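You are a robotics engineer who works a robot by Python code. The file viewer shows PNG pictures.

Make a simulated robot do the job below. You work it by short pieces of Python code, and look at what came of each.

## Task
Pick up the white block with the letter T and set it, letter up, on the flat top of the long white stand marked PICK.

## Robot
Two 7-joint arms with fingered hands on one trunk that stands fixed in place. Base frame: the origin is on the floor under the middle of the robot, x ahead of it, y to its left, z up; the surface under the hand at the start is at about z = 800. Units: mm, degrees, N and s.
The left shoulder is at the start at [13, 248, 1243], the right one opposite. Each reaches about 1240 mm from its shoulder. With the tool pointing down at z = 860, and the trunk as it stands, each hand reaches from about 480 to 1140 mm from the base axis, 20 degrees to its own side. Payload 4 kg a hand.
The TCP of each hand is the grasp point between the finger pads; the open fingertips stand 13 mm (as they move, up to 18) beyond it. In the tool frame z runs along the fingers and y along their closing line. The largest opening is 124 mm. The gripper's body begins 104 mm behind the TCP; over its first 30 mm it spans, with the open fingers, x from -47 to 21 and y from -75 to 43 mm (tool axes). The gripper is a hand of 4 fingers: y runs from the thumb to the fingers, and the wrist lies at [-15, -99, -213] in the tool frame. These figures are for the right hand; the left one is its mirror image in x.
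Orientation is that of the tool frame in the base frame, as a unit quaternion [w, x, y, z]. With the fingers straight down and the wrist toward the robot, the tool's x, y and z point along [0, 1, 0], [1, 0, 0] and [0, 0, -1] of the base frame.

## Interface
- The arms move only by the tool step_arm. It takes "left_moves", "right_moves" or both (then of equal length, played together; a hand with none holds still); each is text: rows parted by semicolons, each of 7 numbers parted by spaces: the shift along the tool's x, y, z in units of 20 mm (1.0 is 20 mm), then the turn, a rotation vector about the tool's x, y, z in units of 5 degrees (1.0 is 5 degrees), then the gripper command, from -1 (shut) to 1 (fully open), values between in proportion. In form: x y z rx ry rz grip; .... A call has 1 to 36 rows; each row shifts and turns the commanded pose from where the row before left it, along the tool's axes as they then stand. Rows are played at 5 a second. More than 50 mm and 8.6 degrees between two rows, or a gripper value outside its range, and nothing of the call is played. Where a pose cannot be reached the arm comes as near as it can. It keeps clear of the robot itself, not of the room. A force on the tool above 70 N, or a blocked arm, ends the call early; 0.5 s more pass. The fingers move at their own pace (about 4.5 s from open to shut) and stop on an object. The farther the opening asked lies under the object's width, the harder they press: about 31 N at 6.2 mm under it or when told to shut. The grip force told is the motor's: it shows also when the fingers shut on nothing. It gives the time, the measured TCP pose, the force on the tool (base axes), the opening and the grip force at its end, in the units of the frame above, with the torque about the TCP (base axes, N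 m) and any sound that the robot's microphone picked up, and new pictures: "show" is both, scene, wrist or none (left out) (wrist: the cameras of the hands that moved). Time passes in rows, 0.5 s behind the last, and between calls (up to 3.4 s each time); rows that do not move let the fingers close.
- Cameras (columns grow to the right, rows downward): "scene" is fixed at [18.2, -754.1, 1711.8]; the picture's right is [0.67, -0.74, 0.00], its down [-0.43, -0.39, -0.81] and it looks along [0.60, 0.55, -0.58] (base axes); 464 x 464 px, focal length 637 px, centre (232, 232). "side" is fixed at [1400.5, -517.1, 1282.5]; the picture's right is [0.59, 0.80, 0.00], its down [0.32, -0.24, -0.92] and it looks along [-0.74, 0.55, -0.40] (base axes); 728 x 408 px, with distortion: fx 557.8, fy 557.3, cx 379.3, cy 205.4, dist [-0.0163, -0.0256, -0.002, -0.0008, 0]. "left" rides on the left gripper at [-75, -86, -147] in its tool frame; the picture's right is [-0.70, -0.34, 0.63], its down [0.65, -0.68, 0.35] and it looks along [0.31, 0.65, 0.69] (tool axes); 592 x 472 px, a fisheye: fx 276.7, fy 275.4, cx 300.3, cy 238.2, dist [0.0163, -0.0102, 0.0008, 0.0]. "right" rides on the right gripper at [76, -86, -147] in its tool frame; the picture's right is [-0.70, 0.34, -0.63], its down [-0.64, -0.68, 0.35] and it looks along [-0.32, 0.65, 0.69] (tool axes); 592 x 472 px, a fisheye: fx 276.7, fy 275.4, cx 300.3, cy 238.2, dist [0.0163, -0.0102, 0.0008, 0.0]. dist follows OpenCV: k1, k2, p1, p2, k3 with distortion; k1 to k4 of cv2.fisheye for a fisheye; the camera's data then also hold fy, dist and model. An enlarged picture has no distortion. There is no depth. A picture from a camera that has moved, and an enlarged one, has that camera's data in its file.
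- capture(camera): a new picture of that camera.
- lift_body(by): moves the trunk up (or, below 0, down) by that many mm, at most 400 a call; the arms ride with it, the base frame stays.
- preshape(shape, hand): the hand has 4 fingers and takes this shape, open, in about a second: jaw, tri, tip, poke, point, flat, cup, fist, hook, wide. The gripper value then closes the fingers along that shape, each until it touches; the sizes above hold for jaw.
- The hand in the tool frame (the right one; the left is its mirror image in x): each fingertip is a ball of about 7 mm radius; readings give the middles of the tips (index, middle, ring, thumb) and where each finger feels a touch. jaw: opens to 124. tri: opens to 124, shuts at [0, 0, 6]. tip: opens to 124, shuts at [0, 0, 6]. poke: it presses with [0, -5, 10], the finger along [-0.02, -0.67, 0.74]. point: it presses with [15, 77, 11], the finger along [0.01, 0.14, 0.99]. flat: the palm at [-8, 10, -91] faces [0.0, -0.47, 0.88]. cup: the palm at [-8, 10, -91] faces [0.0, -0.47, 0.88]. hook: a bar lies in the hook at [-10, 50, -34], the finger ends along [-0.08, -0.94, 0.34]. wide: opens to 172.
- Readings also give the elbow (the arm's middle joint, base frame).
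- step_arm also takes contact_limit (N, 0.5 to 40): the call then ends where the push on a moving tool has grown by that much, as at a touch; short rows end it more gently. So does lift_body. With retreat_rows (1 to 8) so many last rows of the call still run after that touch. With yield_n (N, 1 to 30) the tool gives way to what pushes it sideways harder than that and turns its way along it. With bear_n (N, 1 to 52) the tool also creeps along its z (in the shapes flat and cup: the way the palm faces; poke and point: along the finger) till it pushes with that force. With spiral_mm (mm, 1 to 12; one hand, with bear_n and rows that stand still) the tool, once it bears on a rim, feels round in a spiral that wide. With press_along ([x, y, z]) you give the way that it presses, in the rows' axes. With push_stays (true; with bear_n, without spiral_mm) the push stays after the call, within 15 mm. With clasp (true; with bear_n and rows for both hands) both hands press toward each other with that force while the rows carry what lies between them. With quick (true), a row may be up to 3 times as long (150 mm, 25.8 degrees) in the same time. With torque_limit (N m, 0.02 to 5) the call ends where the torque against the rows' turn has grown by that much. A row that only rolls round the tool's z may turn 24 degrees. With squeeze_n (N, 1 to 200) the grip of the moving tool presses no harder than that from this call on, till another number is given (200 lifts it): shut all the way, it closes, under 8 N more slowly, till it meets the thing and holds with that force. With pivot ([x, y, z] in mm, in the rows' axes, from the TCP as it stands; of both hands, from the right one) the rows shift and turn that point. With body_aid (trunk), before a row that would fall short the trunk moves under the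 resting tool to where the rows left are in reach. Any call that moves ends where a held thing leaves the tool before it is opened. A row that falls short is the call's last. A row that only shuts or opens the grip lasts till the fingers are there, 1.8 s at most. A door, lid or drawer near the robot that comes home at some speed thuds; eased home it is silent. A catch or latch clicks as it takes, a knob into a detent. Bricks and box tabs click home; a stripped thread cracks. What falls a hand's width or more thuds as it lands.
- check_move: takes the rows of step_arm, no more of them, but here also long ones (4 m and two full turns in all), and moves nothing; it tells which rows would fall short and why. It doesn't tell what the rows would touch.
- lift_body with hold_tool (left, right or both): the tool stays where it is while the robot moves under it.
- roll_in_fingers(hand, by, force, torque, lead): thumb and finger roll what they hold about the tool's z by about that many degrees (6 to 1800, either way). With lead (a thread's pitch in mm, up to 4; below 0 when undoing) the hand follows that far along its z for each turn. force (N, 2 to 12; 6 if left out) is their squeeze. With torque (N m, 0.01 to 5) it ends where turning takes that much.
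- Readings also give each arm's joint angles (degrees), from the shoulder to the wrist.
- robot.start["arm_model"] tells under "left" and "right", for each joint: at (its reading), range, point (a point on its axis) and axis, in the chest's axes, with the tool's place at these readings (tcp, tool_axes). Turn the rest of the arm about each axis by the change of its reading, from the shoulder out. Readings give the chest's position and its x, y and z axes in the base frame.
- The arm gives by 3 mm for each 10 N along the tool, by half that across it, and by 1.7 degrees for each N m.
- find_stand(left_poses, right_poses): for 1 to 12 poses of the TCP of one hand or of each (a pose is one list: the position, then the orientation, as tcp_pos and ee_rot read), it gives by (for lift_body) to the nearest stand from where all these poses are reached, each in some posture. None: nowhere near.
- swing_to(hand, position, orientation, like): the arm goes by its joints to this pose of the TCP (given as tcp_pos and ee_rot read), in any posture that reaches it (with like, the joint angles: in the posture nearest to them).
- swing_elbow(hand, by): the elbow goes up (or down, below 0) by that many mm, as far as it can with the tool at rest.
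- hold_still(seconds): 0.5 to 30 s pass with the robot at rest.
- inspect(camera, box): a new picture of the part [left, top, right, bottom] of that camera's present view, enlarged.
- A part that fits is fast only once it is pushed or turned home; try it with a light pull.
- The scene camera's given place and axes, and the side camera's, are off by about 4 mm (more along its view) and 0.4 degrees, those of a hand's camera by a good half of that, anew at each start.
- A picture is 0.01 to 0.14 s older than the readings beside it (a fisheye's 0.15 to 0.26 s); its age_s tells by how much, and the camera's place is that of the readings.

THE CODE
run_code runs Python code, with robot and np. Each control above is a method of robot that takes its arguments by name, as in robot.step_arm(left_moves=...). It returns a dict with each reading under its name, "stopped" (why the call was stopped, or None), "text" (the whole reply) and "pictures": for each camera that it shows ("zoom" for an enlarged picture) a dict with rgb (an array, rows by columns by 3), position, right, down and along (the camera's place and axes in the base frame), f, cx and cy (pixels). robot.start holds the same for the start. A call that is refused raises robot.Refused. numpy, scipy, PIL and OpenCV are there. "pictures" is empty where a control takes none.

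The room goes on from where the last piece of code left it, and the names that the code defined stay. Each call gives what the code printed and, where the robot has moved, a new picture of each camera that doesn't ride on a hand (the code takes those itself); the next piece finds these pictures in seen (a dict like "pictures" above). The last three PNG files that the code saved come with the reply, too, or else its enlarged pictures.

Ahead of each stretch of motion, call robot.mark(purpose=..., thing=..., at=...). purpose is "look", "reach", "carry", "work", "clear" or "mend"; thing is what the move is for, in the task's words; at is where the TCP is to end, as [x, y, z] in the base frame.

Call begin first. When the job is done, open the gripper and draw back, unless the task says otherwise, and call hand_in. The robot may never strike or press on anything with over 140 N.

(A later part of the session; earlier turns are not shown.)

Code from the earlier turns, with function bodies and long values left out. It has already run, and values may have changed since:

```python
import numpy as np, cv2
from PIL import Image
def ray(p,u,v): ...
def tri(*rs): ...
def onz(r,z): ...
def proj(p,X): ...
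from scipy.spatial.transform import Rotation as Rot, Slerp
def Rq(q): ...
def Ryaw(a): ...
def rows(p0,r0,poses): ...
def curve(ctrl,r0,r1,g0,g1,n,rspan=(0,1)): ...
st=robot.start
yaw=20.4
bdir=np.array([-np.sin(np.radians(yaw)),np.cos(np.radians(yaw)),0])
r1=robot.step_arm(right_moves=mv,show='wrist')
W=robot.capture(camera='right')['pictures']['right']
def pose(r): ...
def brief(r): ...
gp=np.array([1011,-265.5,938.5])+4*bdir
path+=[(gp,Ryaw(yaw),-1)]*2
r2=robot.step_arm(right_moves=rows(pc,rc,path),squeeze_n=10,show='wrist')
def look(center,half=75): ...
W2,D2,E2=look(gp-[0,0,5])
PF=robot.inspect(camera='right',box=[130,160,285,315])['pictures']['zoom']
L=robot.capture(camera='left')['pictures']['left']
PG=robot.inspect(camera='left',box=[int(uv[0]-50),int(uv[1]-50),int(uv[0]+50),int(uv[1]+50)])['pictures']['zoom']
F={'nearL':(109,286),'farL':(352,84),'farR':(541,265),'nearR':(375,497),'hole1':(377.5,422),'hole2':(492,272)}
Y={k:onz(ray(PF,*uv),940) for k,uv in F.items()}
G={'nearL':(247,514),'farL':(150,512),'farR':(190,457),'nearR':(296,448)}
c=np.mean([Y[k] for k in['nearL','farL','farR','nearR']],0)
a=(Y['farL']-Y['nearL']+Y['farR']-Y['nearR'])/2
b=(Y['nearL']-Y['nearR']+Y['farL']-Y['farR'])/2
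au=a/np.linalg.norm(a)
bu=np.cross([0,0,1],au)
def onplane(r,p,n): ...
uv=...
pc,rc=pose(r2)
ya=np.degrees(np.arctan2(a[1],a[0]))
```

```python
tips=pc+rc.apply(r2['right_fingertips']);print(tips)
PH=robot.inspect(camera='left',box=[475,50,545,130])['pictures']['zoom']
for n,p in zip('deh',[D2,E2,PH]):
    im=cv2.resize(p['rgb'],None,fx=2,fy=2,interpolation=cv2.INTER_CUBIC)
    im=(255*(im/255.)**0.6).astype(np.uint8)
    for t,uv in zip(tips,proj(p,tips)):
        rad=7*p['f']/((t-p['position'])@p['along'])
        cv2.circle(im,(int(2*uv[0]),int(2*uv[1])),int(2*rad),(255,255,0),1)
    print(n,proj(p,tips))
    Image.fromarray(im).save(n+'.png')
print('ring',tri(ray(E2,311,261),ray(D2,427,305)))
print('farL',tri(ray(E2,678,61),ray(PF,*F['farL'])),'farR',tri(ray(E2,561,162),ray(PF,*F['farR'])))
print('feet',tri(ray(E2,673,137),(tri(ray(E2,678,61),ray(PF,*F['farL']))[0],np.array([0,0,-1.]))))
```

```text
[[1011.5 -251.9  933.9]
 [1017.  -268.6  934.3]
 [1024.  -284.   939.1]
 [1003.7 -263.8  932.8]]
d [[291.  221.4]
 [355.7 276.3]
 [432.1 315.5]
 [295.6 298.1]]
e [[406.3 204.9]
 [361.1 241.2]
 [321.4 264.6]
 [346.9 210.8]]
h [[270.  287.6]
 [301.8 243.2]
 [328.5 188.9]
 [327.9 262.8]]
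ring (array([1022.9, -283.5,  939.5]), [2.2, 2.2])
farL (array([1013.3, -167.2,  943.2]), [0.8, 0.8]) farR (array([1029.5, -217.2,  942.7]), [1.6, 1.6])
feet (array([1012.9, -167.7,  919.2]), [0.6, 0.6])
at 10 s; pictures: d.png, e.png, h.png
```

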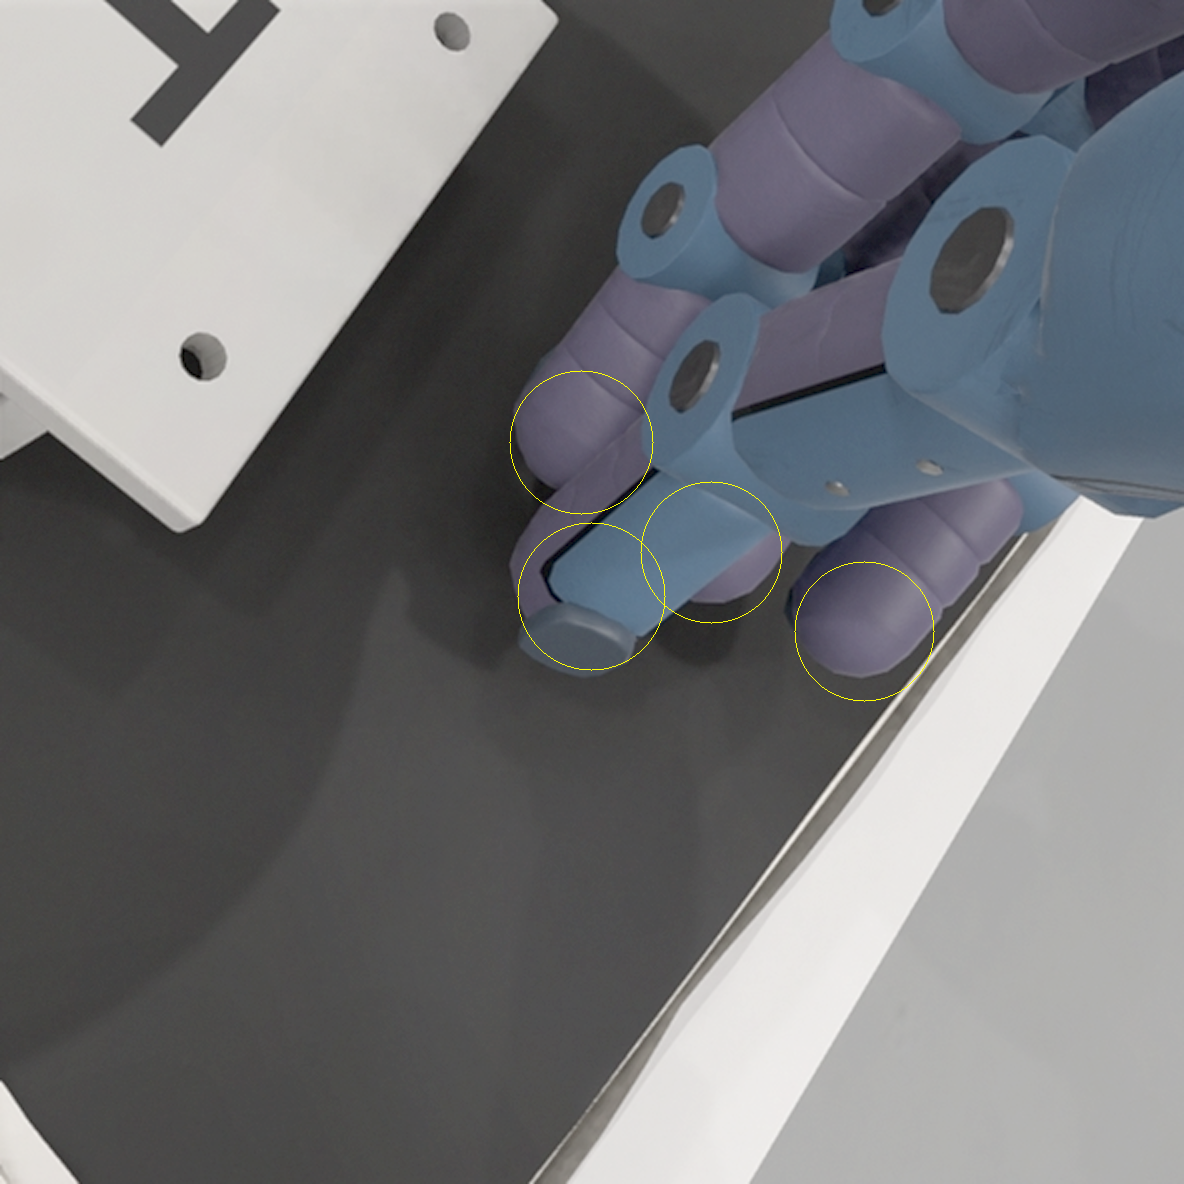

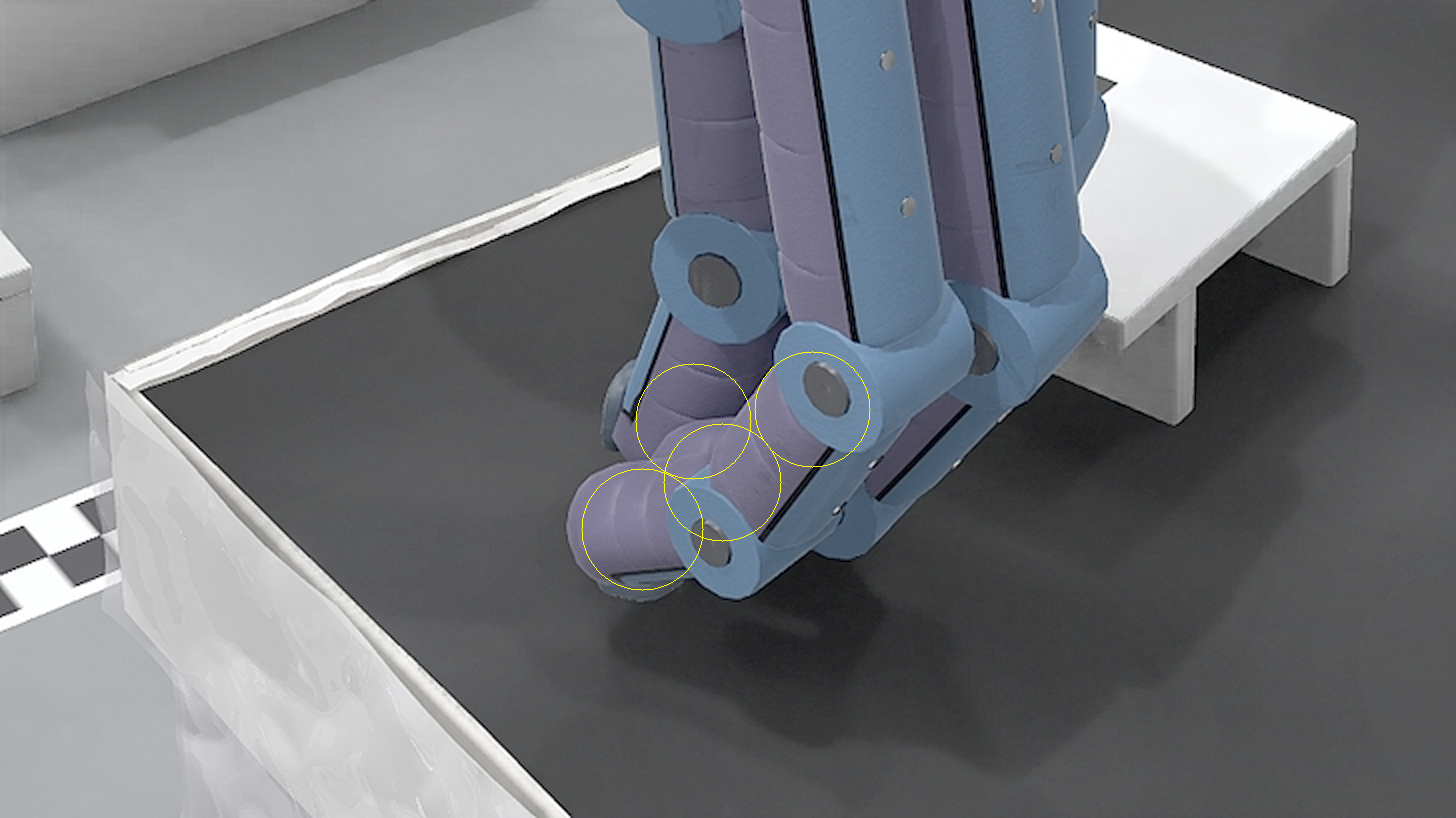

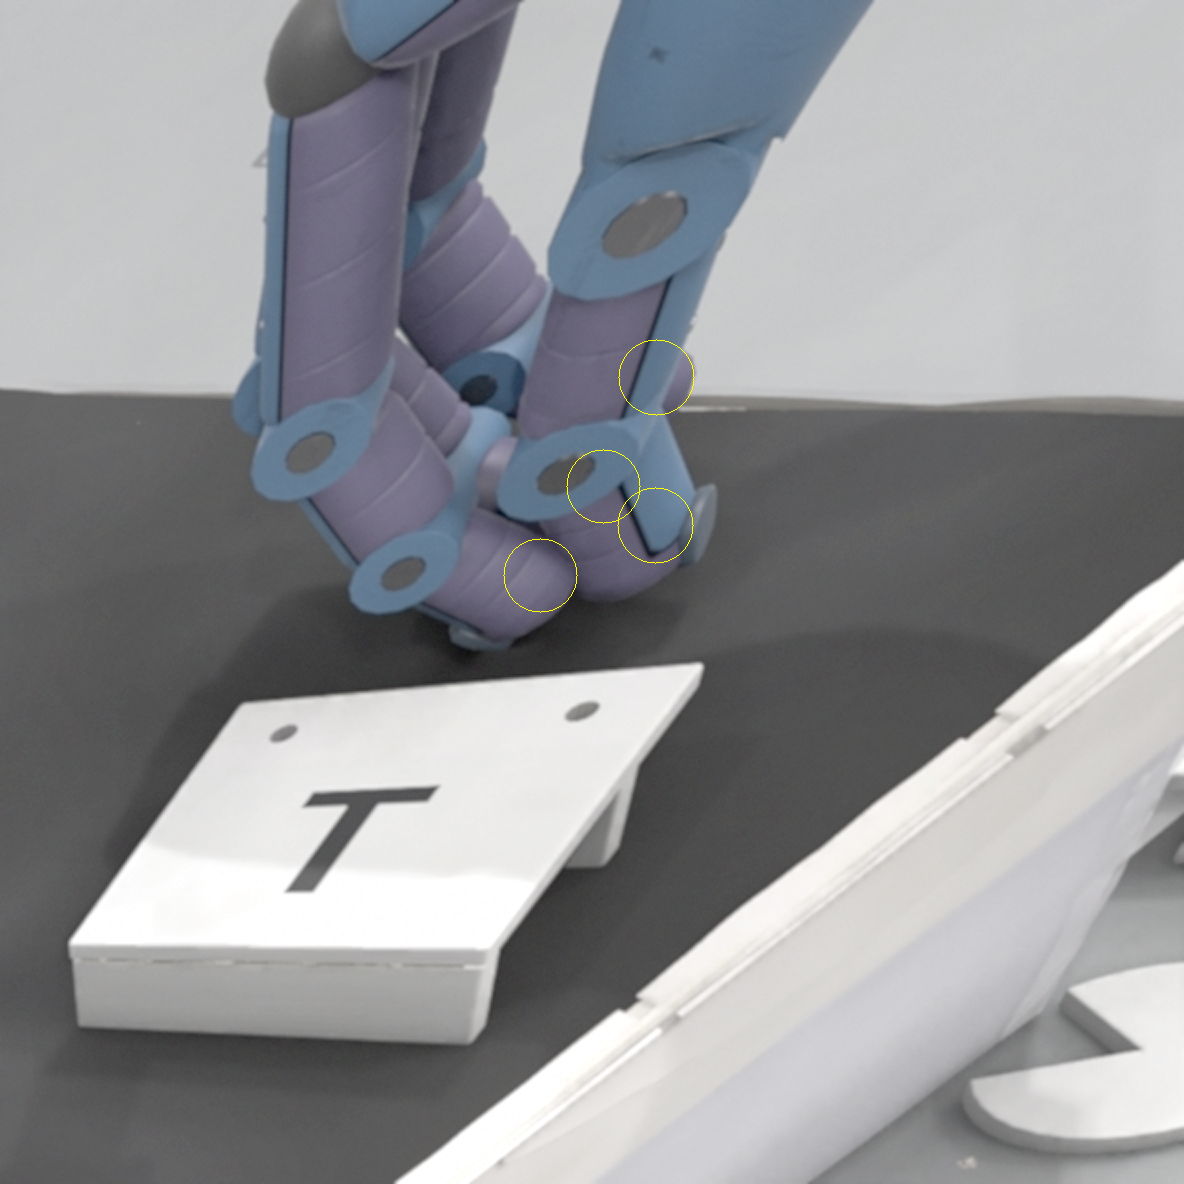

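```python
yaw=18.0;bdir=np.array([-np.sin(np.radians(yaw)),np.cos(np.radians(yaw)),0]);adir=np.cross(bdir,[0,0,1])
c=np.array([992.5,-200.5,942.])
gp=c+3*bdir+[0,0,2]
pre=gp+[0,0,38]
robot.mark(purpose='mend',thing='white block with the letter T',at=[float(v) for v in gp])
path=curve([pc,pc+[0,0,50],pre+[0,0,5],pre],rc,Ryaw(yaw),0.5,0.5,7)
r3=robot.step_arm(right_moves=rows(pc,rc,path));print(r3['stopped'],r3['right_tcp_pos'],r3['right_gripper_width'])
r3=robot.preshape(shape='tri',hand='right');brief(r3)
W3,D3,E3=look(c)
```

```text
None [990.1, -197.2, 981.6] 94.1
stopped: None
t: 12.4
right_tcp_pos: [990.1, -197.1, 981.9]
right_ee_rot: [-0.001, 0.586, 0.811, -0.002]
right_wrist_force: [-0.1, -0.3, 1.1]
right_moment: [-0.02, 0.01, 0.0]
right_gripper_width: 106.6
right_grip_force: 0.2
right_shape: tri
right_fingertips: [[8.2, 69.1, 5.5], [-8.5, 69.8, 4.3], [-24.4, -9.7, -62.6], [-0.1, -69.8, 0.3]]
right_joint angles: [67.8, 23.5, -47.1, 65.1, 49.1, -71.6, 9.4]
right_elbow: [471.7, -432.1, 1072.8]
at 13 s; pictures: scene, side, w.png, d.png, e.png
```

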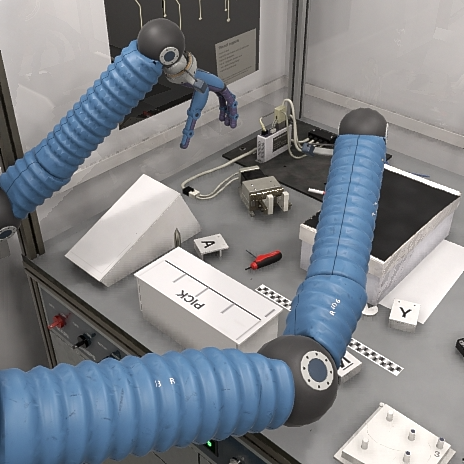

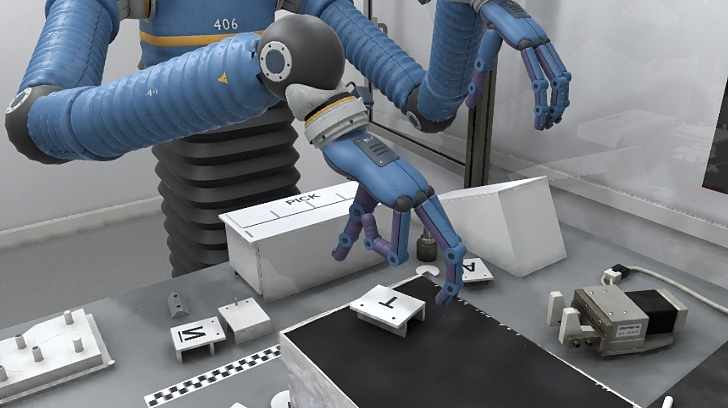

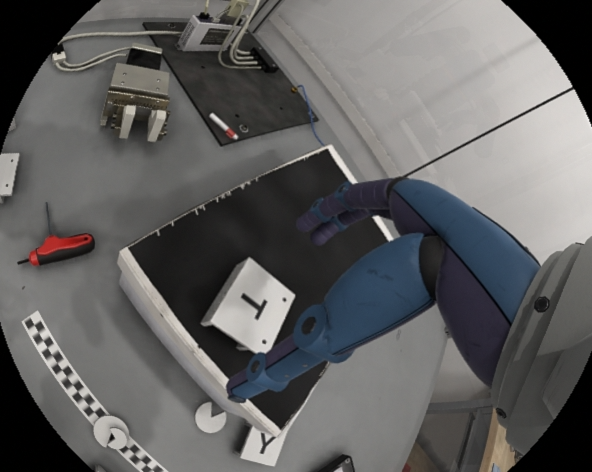

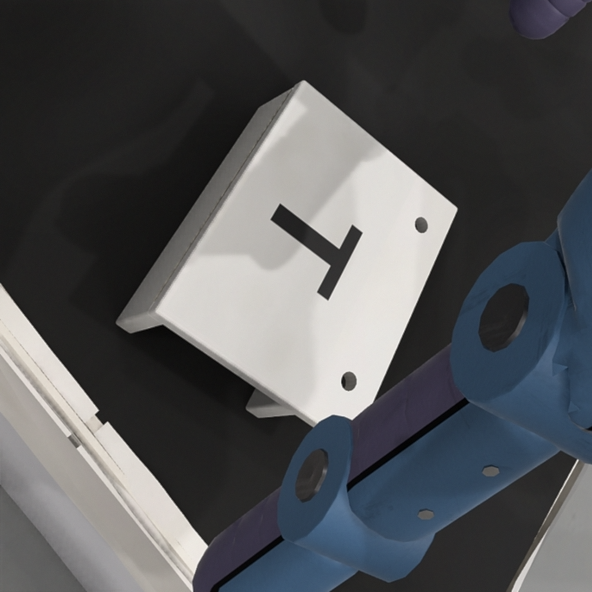

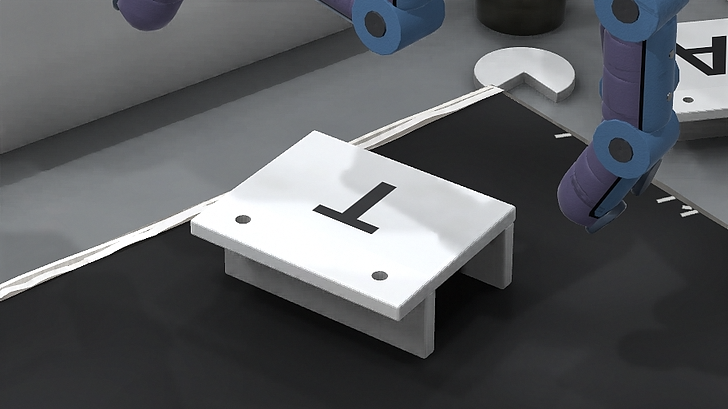

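```python
D={'nearL':(155,311),'farL':(303,80),'farR':(458,208),'hole1':(349,381),'hole2':(421,225)}
E={'nearL':(314,130),'farL':(515,207),'farR':(398,308),'hole1':(243,219),'hole2':(379,275.5)}
for k in D: print(k,*tri(ray(D3,*D[k]),ray(PF,*F[k])),*tri(ray(D3,*D[k]),ray(E3,*E[k])))
pc,rc=pose(r3)
path=curve([pc,gp+[0,0,20],gp],rc,Ryaw(yaw),0.28,0.28,7)
r4=robot.step_arm(right_moves=rows(pc,rc,path));brief(r4)
W4,D4,E4=look(c,85)
pc,rc=pose(r4);print(pc+rc.apply(r4['right_fingertips']))
```

```text
nearL [ 956.9 -184.4  939.3] [0.7, 0.7] [ 954.6 -185.8  943.6] [2.6, 2.6]
farL [1018.  -164.8  938.9] [0.6, 0.6] [1014.1 -166.3  943.4] [2.1, 2.1]
farR [1034.3 -215.9  939.5] [0.6, 0.6] [1030.7 -217.   943. ] [2.5, 2.5]
hole1 [ 981.5 -224.8  939.5] [0.7, 0.7] [ 978.7 -225.7  943.5] [2.7, 2.7]
hole2 [1021.7 -211.9  939.3] [0.6, 0.6] [1017.9 -212.8  943.4] [2.5, 2.5]
stopped: None
t: 14.5
right_tcp_pos: [992.5, -196.7, 943.3]
right_ee_rot: [0.003, 0.588, 0.809, 0.003]
right_wrist_force: [0.8, -0.3, 0.8]
right_moment: [0.0, -0.01, -0.02]
right_gripper_width: 79.4
right_grip_force: 0.1
right_shape: tri
right_fingertips: [[8.7, 43.3, 4.5], [-9.1, 43.3, 4.0], [-24.3, -9.8, -69.7], [0.1, -43.1, 6.5]]
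right_joint angles: [65.4, 23.3, -47.2, 64.6, 47.6, -68.7, 9.7]
right_elbow: [466.0, -429.1, 1056.7]
right joints allow a turn about the tool's z of: [120.0, -70.0]
[[1031.  -175.1  939.2]
 [1036.5 -192.   939.7]
 [ 990.1 -222.9 1012.9]
 [ 951.5 -209.9  936.4]]
at 15 s; pictures: scene, side, w.png, d.png, e.png
```

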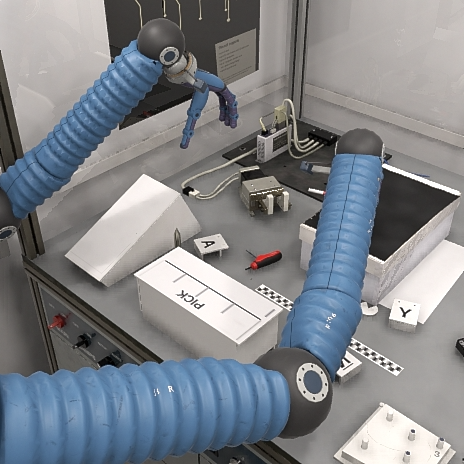

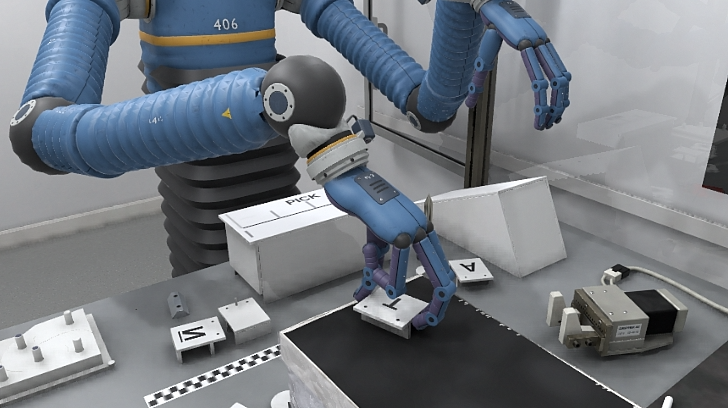

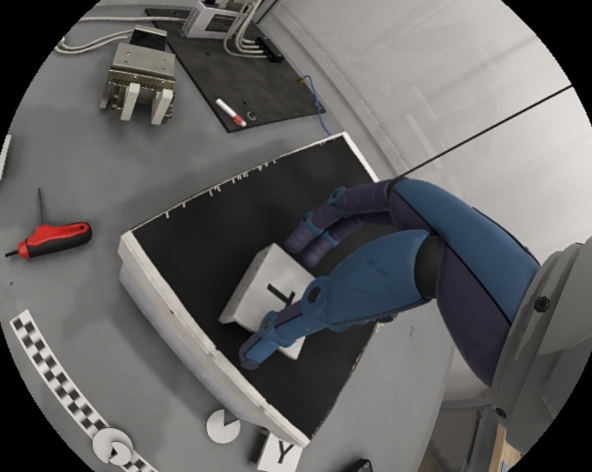

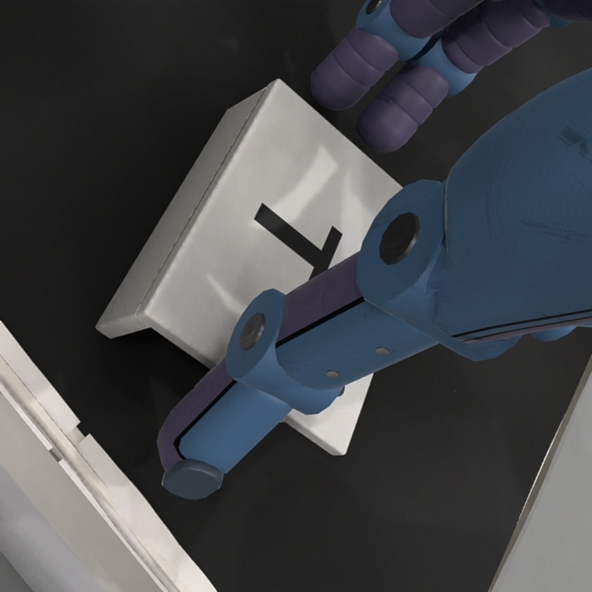

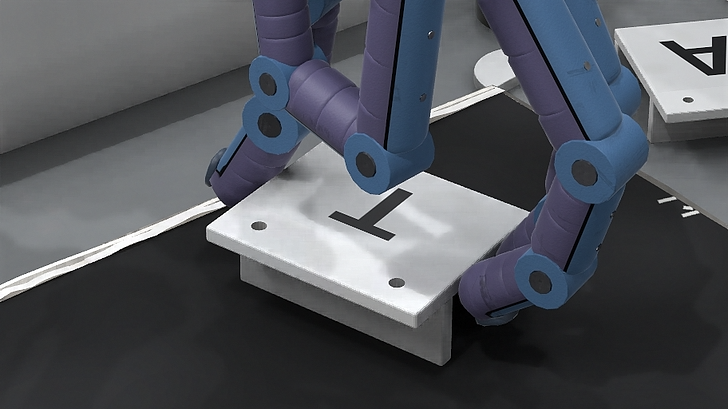

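```python
PH=robot.inspect(camera='left',box=[465,65,555,135])['pictures']['zoom']
im=(255*(PH['rgb']/255.)**0.7).astype(np.uint8)
Image.fromarray(cv2.resize(im,None,fx=1.8,fy=1.8,interpolation=cv2.INTER_CUBIC)).save('h.png')
for k,uv in {'nearL':(140,312),'farL':(278,78),'nearR':(346,453)}.items():
    for z in (940,942):
        Q=onz(ray(D4,*uv),z);print(k,Q,rc.inv().apply(Q-pc))
for k,(p,uv,x) in {'thumbIP_D':(D4,(253,332),9),'thumbIP_E':(E4,(269,125),-9),'midDIP':(E4,(540,282),-17)}.items():
    Q=onplane(ray(p,*uv),pc+rc.apply([x,0,0]),rc.apply([1,0,0]));print(k,rc.inv().apply(Q-pc))
```

```text
nearL [ 956.7 -183.3  940. ] [ 23.8 -29.9   3. ]
nearL [ 955.8 -182.8  942. ] [ 24.5 -30.7   1. ]
farL [1017.9 -164.4  940. ] [22.9 34.1  3.6]
farL [1016.2 -164.2  942. ] [23.6 32.5  1.5]
nearR [ 974.2 -235.   940. ] [-30.8 -29.3   3.1]
nearR [ 973.  -233.9  942. ] [-29.4 -30.    1.1]
thumbIP_D [  9.  -27.4 -13.7]
thumbIP_E [ -9.  -27.6 -18.9]
midDIP [-17.   57.9  -9.5]
at 15 s; pictures: h.png
```

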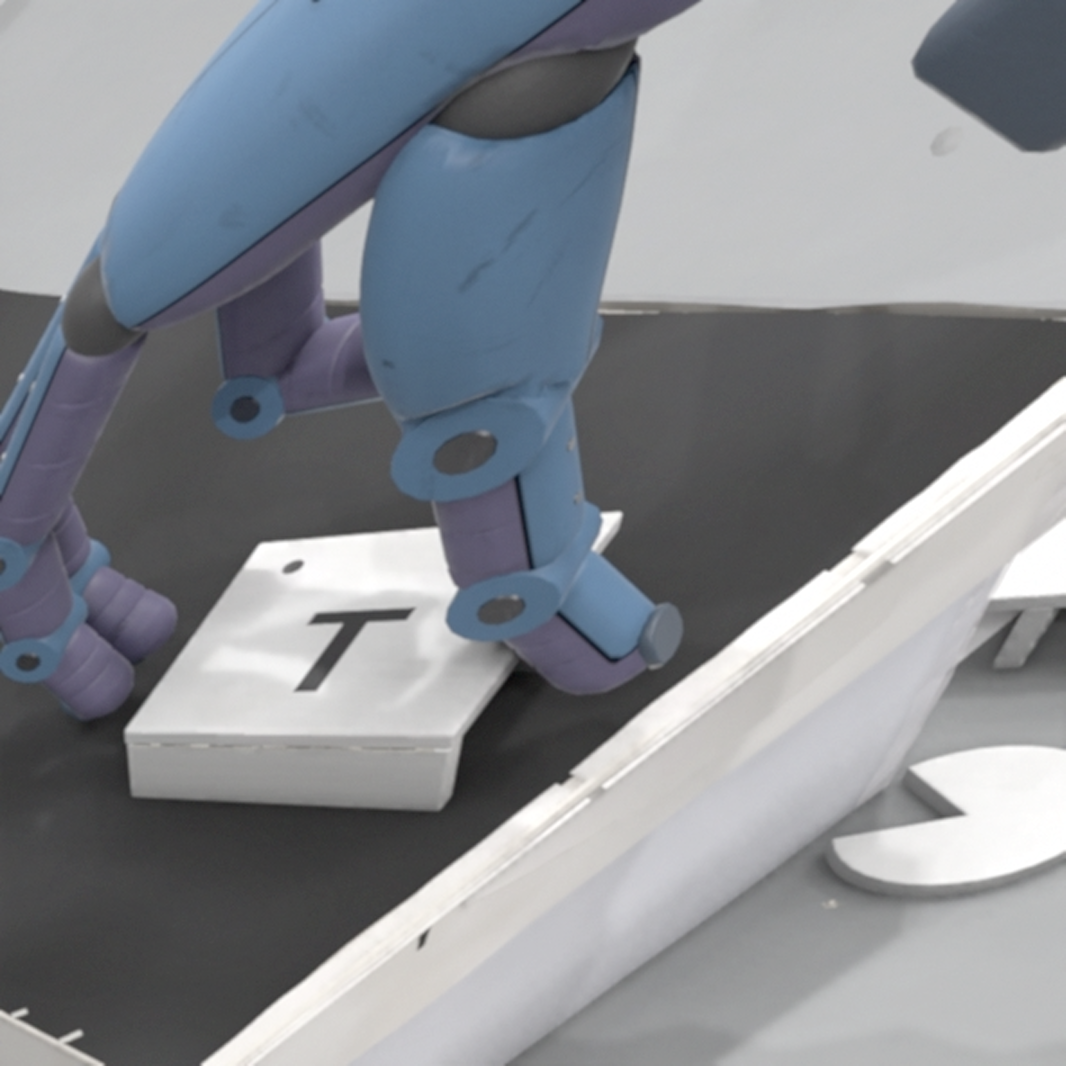

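```python
r5=robot.step_arm(right_moves='0 0 0 0 0 0 0.0; 0 0 0 0 0 0 0.0',squeeze_n=7);brief(r5)
W5,D5,E5=look(c,85)
PH=robot.inspect(camera='left',box=[465,65,555,135])['pictures']['zoom']
im=(255*(PH['rgb']/255.)**0.7).astype(np.uint8)
Image.fromarray(cv2.resize(im,None,fx=1.8,fy=1.8,interpolation=cv2.INTER_CUBIC)).save('h.png')
```

```text
stopped: None
t: 16.1
right_tcp_pos: [992.5, -196.5, 943.8]
right_ee_rot: [0.002, 0.588, 0.809, 0.002]
right_wrist_force: [0.4, -0.6, 2.0]
right_mean force: [-0.07, -0.38, 0.33]
right_moment: [0.0, 0.04, 0.02]
right_gripper_width: 64.0
right_grip_force: 7.0
right_shape: tri
right_fingertips: [[8.7, 37.9, 4.9], [-9.3, 39.4, 4.3], [-23.4, -9.0, -76.1], [-0.1, -40.6, 5.7]]
right_touch: [[8.1, 33.4, 5.2], [-9.3, 32.9, 4.5], -, [0.9, -30.7, 2.6]]
right_joint angles: [65.5, 23.3, -47.2, 64.6, 47.6, -68.7, 9.7]
right_elbow: [466.0, -429.1, 1056.7]
right joints allow a turn about the tool's z of: [120.0, -70.0]
at 16 s; pictures: scene, side, d.png, e.png, h.png
```

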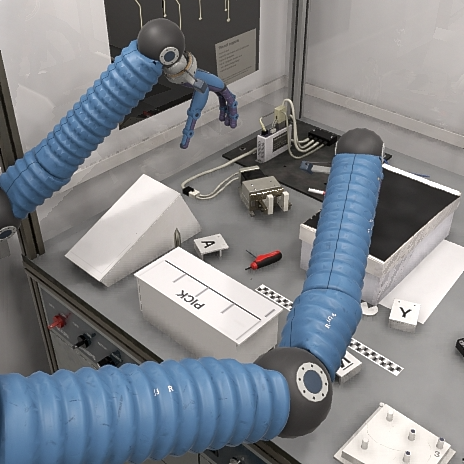

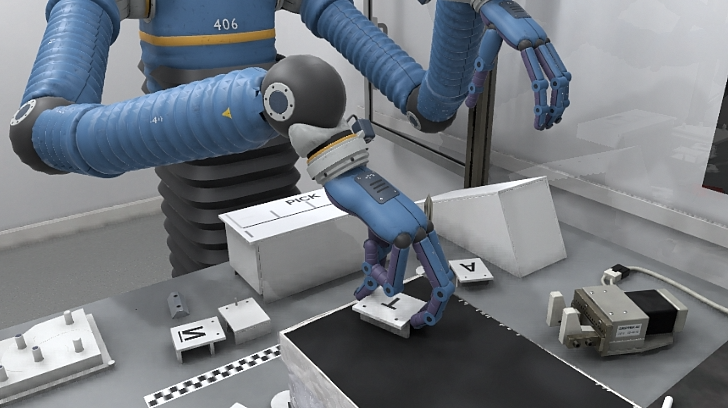

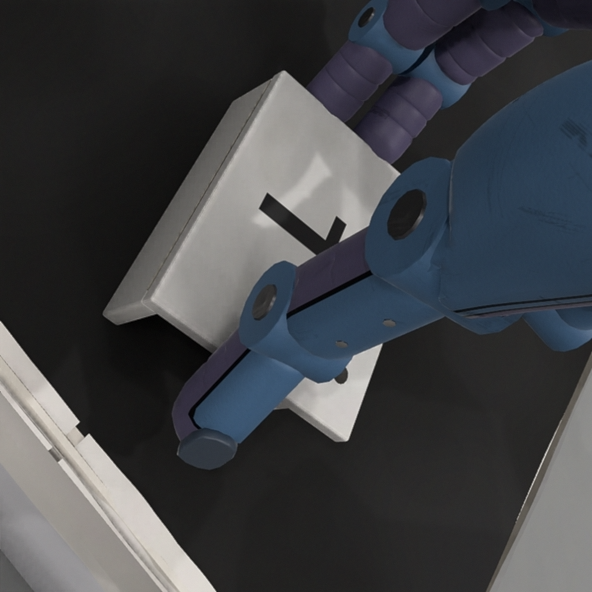

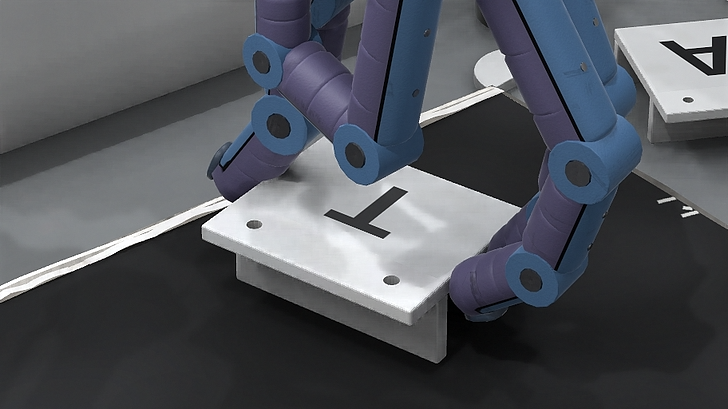

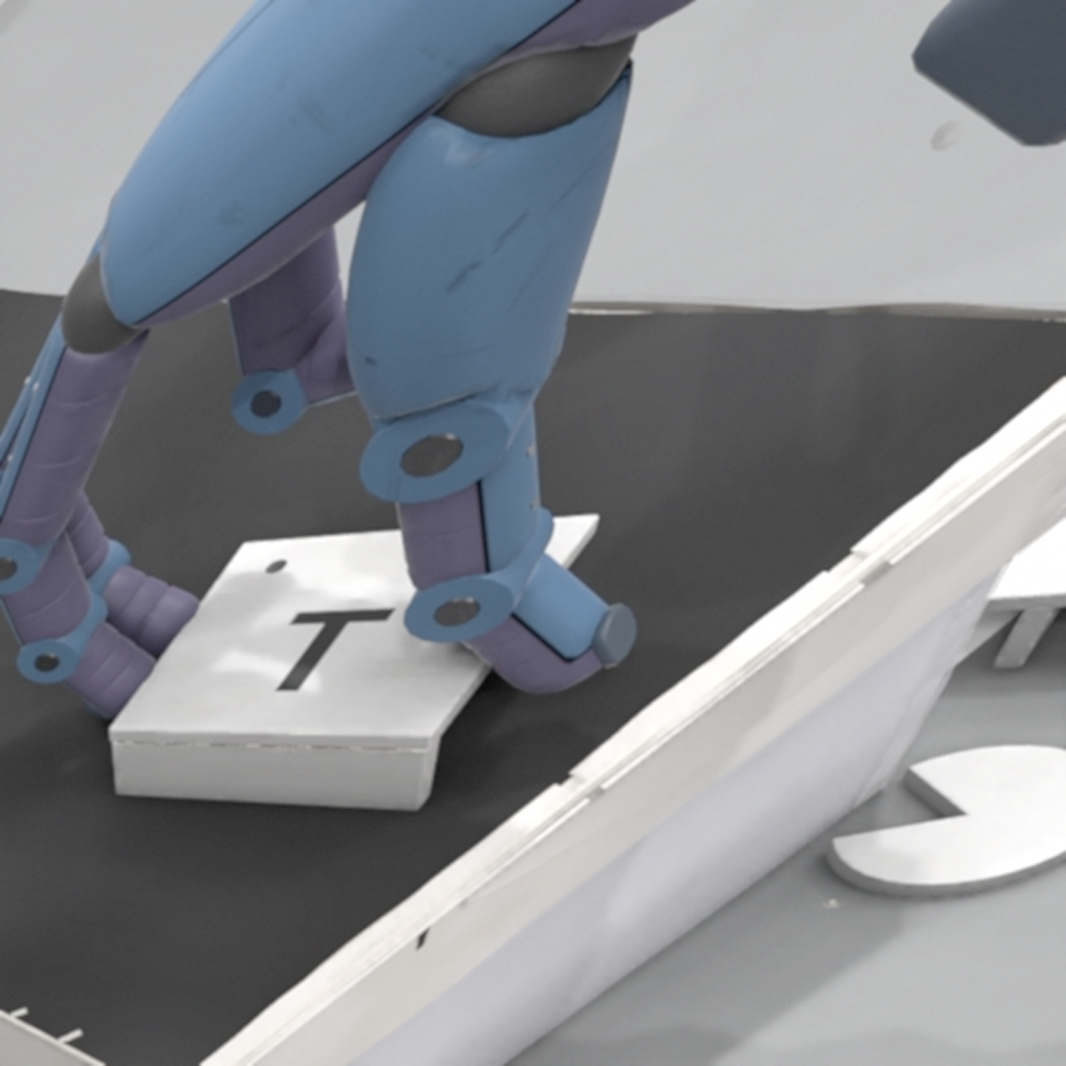

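```python
pc,rc=pose(r5)
place=np.array([652,-101,940.])
robot.mark(purpose='carry',thing='white block with the letter T',at=[float(v) for v in place])
path=curve([pc,pc+[0,0,25]],rc,rc,0,0,4)
r6=robot.step_arm(right_moves=rows(pc,rc,path));brief(r6)
W6,D6,E6=look(c+[0,0,25],85)
```

```text
stopped: stopped in row 4 (right hand): the held thing left the tool; the commanded pose is now the measured one
t: 17.3
right_tcp_pos: [993.6, -198.8, 968.0]
right_ee_rot: [0.003, 0.588, 0.809, 0.003]
right_wrist_force: [0.2, -0.4, -0.1]
right_moment: [0.01, 0.01, 0.02]
right_gripper_width: 60.0
right_grip_force: 0.0
right_shape: tri
right_fingertips: [[9.2, 37.1, 5.2], [-8.7, 38.3, 4.1], [-24.8, -9.3, -70.9], [0.3, -38.0, 6.0]]
right_joint angles: [66.7, 23.2, -46.8, 64.9, 47.9, -70.4, 9.7]
right_elbow: [469.1, -429.7, 1064.3]
right joints allow a turn about the tool's z of: [120.0, -70.0]
stopped in row 4 (right hand): the held thing left the tool; the commanded pose is now the measured one
at 17 s; pictures: scene, side, w.png, d.png, e.png
```

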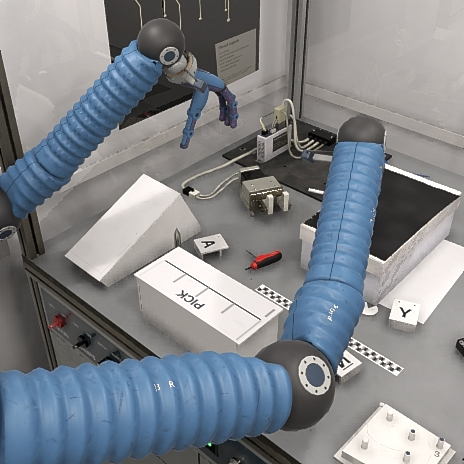

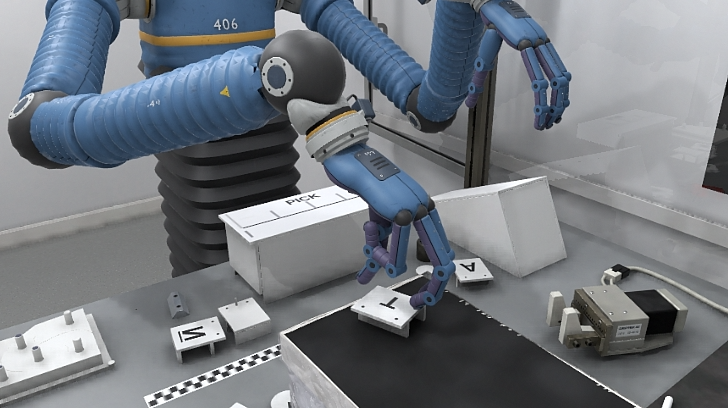

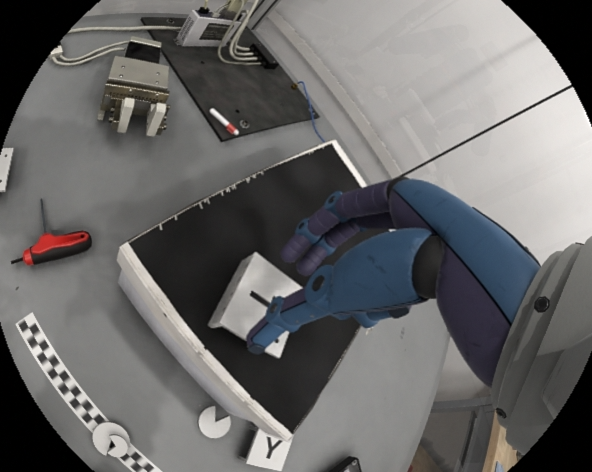

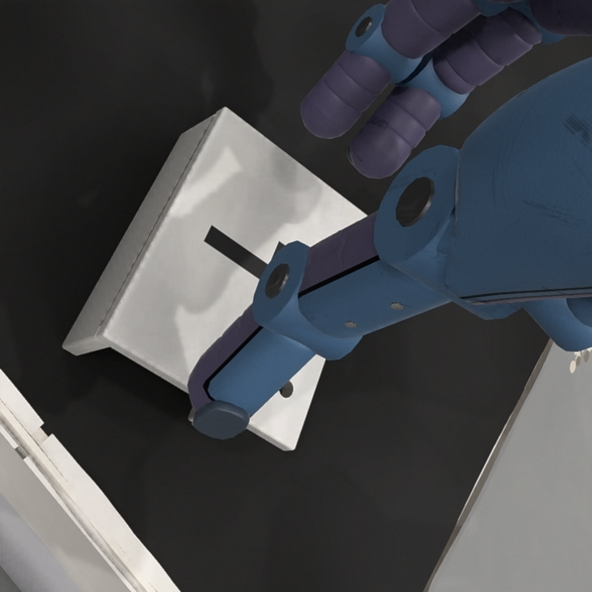

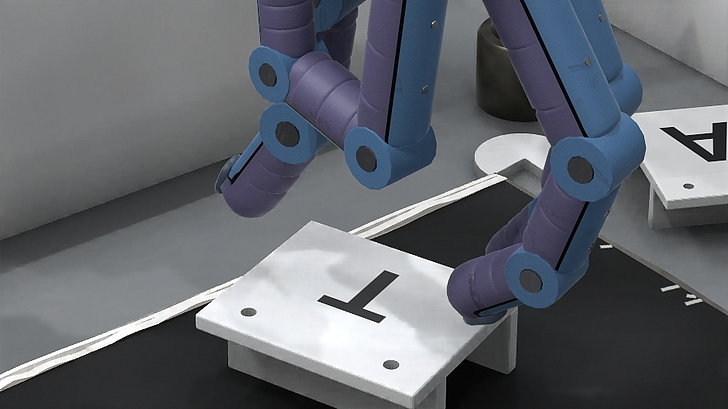

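```python
pc,rc=pose(r6)
Q={k:onz(ray(D6,*uv),940) for k,uv in {'nearL':(100,334),'farL':(224,106),'nearR':(295,448),'hole1':(286,390)}.items()};print(Q)
E6c={'nearL':(311,220),'farR':(411,397),'nearR':(196,314),'hole1':(249,312),'hole2':(391,364.5)}
E3c={'nearL':(314,130),'farR':(398,308),'nearR':(191,220),'hole1':(243,219),'hole2':(379,275.5)}
for k in E6c: print(k,onz(ray(E6,*E6c[k]),943.3)-onz(ray(E3,*E3c[k]),943.3))
a=Q['farL']-Q['nearL'];print((Q['farL']+Q['nearR'])/2,np.degrees(np.arctan2(a[1],a[0])))
for name,p,r,ip,mcp in [('jaw124',st['pictures']['right'],st,(258,365),(309,331)),('jaw93',W,r1,(255,367),(311,333)),('jaw0',W2,r2,(291,280),(327,262)),('tri124',W3,r3,(255,367),(308,326)),('tri60',W6,r6,(272,312),(319,284))]:
    p_,r_=pose(r)
    o=[r_.inv().apply(onplane(ray(p,*uv),p_+r_.apply([x,0,0]),r_.apply([1,0,0]))-p_) for uv,x in [(ip,9),(mcp,11)]]
    t=np.array(r['right_fingertips'][3]);d=t-o[0]
    print(name,'IP',o[0],'MCP',o[1],'tip',t,'inward slant',round(np.degrees(np.arctan2(d[1],d[2]))))
```

```text
{'nearL': array([ 958.9, -186.2,  940. ]), 'farL': array([1019.1, -163.7,  940. ]), 'nearR': array([ 979. , -237.4,  940. ]), 'hole1': array([ 985.9, -226.6,  940. ])}
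nearL [ 1.1 -1.9  0. ]
farR [2.7 1.8 0. ]
nearR [ 3.7 -1.   0. ]
hole1 [ 3.4 -0.6  0. ]
hole2 [2.6 1.6 0. ]
[ 999.1 -200.6  940. ] 20.49665602087272
jaw124 IP [  9.  -54.6 -22.5] MCP [ 11.  -38.9 -55.1] tip [  1.  -68.9   0.1] inward slant -32
jaw93 IP [  9.  -55.2 -22.7] MCP [ 11.  -39.5 -59.2] tip [ -0.1 -54.3   4.1] inward slant 2
jaw0 IP [  9.    4.7 -15.3] MCP [ 11.    5.4 -48.7] tip [ 0.  -7.6  6.1] inward slant -30
tri124 IP [  9.  -54.  -22.9] MCP [ 11.  -34.5 -55.3] tip [ -0.1 -69.8   0.3] inward slant -34
tri60 IP [  9.  -17.2 -10.2] MCP [ 11.   -8.1 -49.1] tip [  0.3 -38.    6. ] inward slant -52
at 17 s; pictures: none, as the robot has not moved
```

```python
yaw=20.7;bdir=np.array([-np.sin(np.radians(yaw)),np.cos(np.radians(yaw)),0]);adir=np.cross(bdir,[0,0,1])
c=np.array([995,-200.6,941.5])
def Rg(y,pitch=4.5): return Ryaw(y)*Rot.from_euler('x',-pitch,degrees=True)
print(Rg(yaw).apply([[0,39,4.7],[0,-39,5.5]]))
gp=c+6*bdir;gp[2]=938.8
robot.mark(purpose='mend',thing='white block with the letter T',at=[float(v) for v in gp])
r7=robot.preshape(shape='jaw',hand='right')
pc,rc=pose(r7)
path=curve([pc,gp+[0,0,15],gp],rc,Rg(yaw),0.45,0.45,6)
r7=robot.step_arm(right_moves=rows(pc,rc,path));brief(r7)
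def look2(center,box=[465,65,555,135]):
    o=look(center,85)
    H=robot.inspect(camera='left',box=box)['pictures']['zoom']
    im=(255*(H['rgb']/255.)**0.7).astype(np.uint8)
    Image.fromarray(cv2.resize(im,None,fx=1.5,fy=1.5,interpolation=cv2.INTER_CUBIC)).save('h.png')
    return (*o,H)
W7,D7,E7,H7=look2(c)
pc,rc=pose(r7);print(pc+rc.apply(r7['right_fingertips']))
```

```text
[[ 36.7  13.9  -1.6]
 [-36.  -13.6  -8.5]]
stopped: None
t: 20.0
right_tcp_pos: [992.7, -194.1, 939.8]
right_ee_rot: [0.023, 0.571, 0.82, 0.03]
right_wrist_force: [-0.7, -0.6, 0.5]
right_moment: [-0.01, -0.01, 0.0]
right_gripper_width: 90.5
right_grip_force: 0.0
right_shape: jaw
right_fingertips: [[8.3, 51.5, 5.1], [-8.4, 52.1, 4.9], [-25.7, 52.9, 0.4], [0.0, -52.8, 5.5]]
right_joint angles: [63.3, 24.2, -46.1, 67.3, 47.5, -64.8, 7.8]
right_elbow: [455.2, -436.9, 1039.8]
right joints allow a turn about the tool's z of: [130.0, -80.0]
[[1038.4 -168.4  938.6]
 [1044.7 -183.8  938.9]
 [1051.1 -199.9  943.5]
 [ 943.7 -212.2  930.3]]
at 20 s; pictures: scene, side, d.png, e.png, h.png
```

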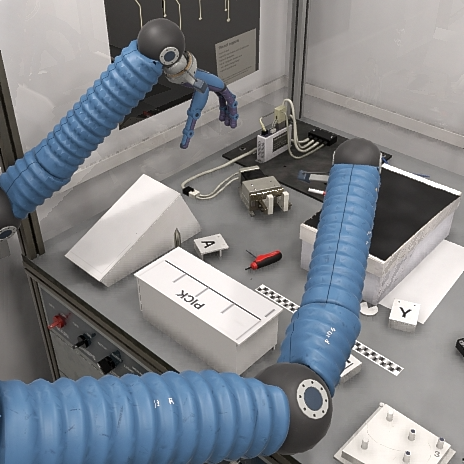

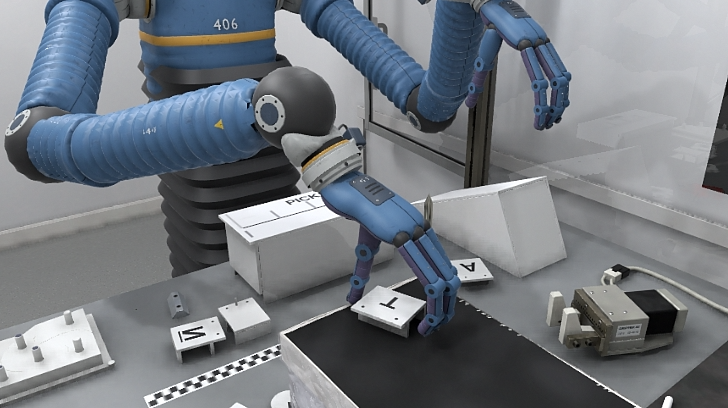

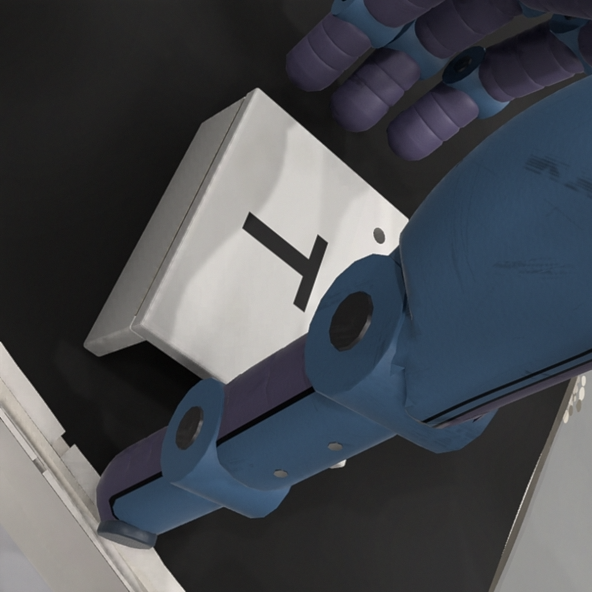

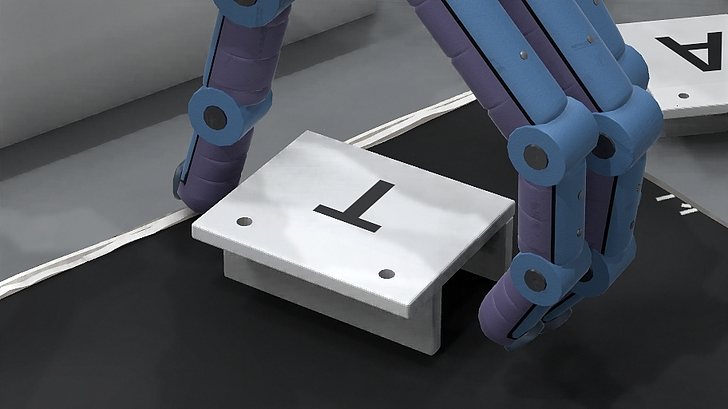

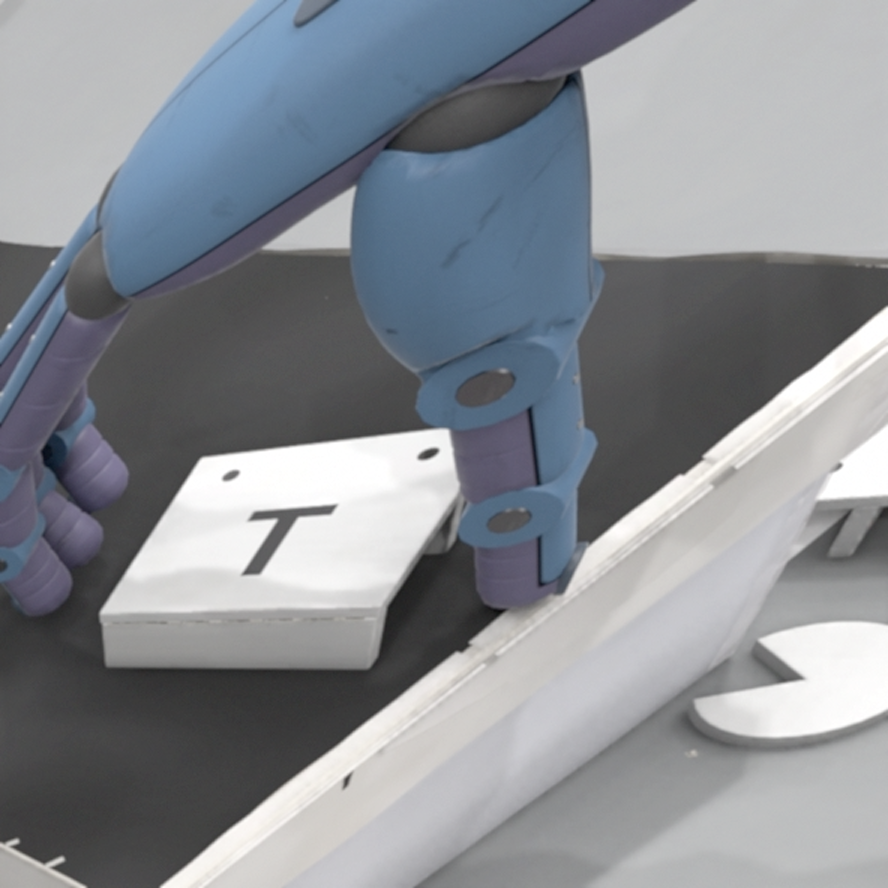

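```python
q=pc-[0,0,1.5]
r8=robot.step_arm(right_moves=rows(pc,rc,[(q,rc,0.3),(q,rc,-0.1),(q,rc,-0.1)]),squeeze_n=7);brief(r8)
W8,D8,E8,H8=look2(c)
pc,rc=pose(r8);print(pc+rc.apply(r8['right_fingertips']))
```

```text
stopped: None
t: 21.6
right_tcp_pos: [993.7, -194.0, 937.4]
right_ee_rot: [0.023, 0.571, 0.82, 0.03]
right_wrist_force: [0.2, -0.3, 1.3]
right_mean force: [-0.12, -0.03, 1.45]
right_moment: [-0.02, 0.06, 0.03]
right_gripper_width: 68.3
right_grip_force: 7.3
right_shape: jaw
right_fingertips: [[7.7, 39.1, 3.9], [-9.0, 38.5, 4.8], [-26.6, 39.4, 0.0], [-0.5, -43.7, 4.6]]
right_touch: [[7.3, 35.3, 2.2], [-9.0, 33.5, 2.2], [-26.3, 33.5, 0.0], [1.3, -28.9, -6.1]]
right_joint angles: [63.3, 24.2, -46.1, 67.0, 47.5, -64.7, 7.7]
right_elbow: [455.2, -436.9, 1039.8]
right joints allow a turn about the tool's z of: [130.0, -80.0]
[[1027.9 -173.2  936.4]
 [1033.2 -189.   935.6]
 [1039.8 -205.3  940.5]
 [ 953.3 -209.5  929.5]]
at 22 s; pictures: scene, side, d.png, e.png, h.png
```

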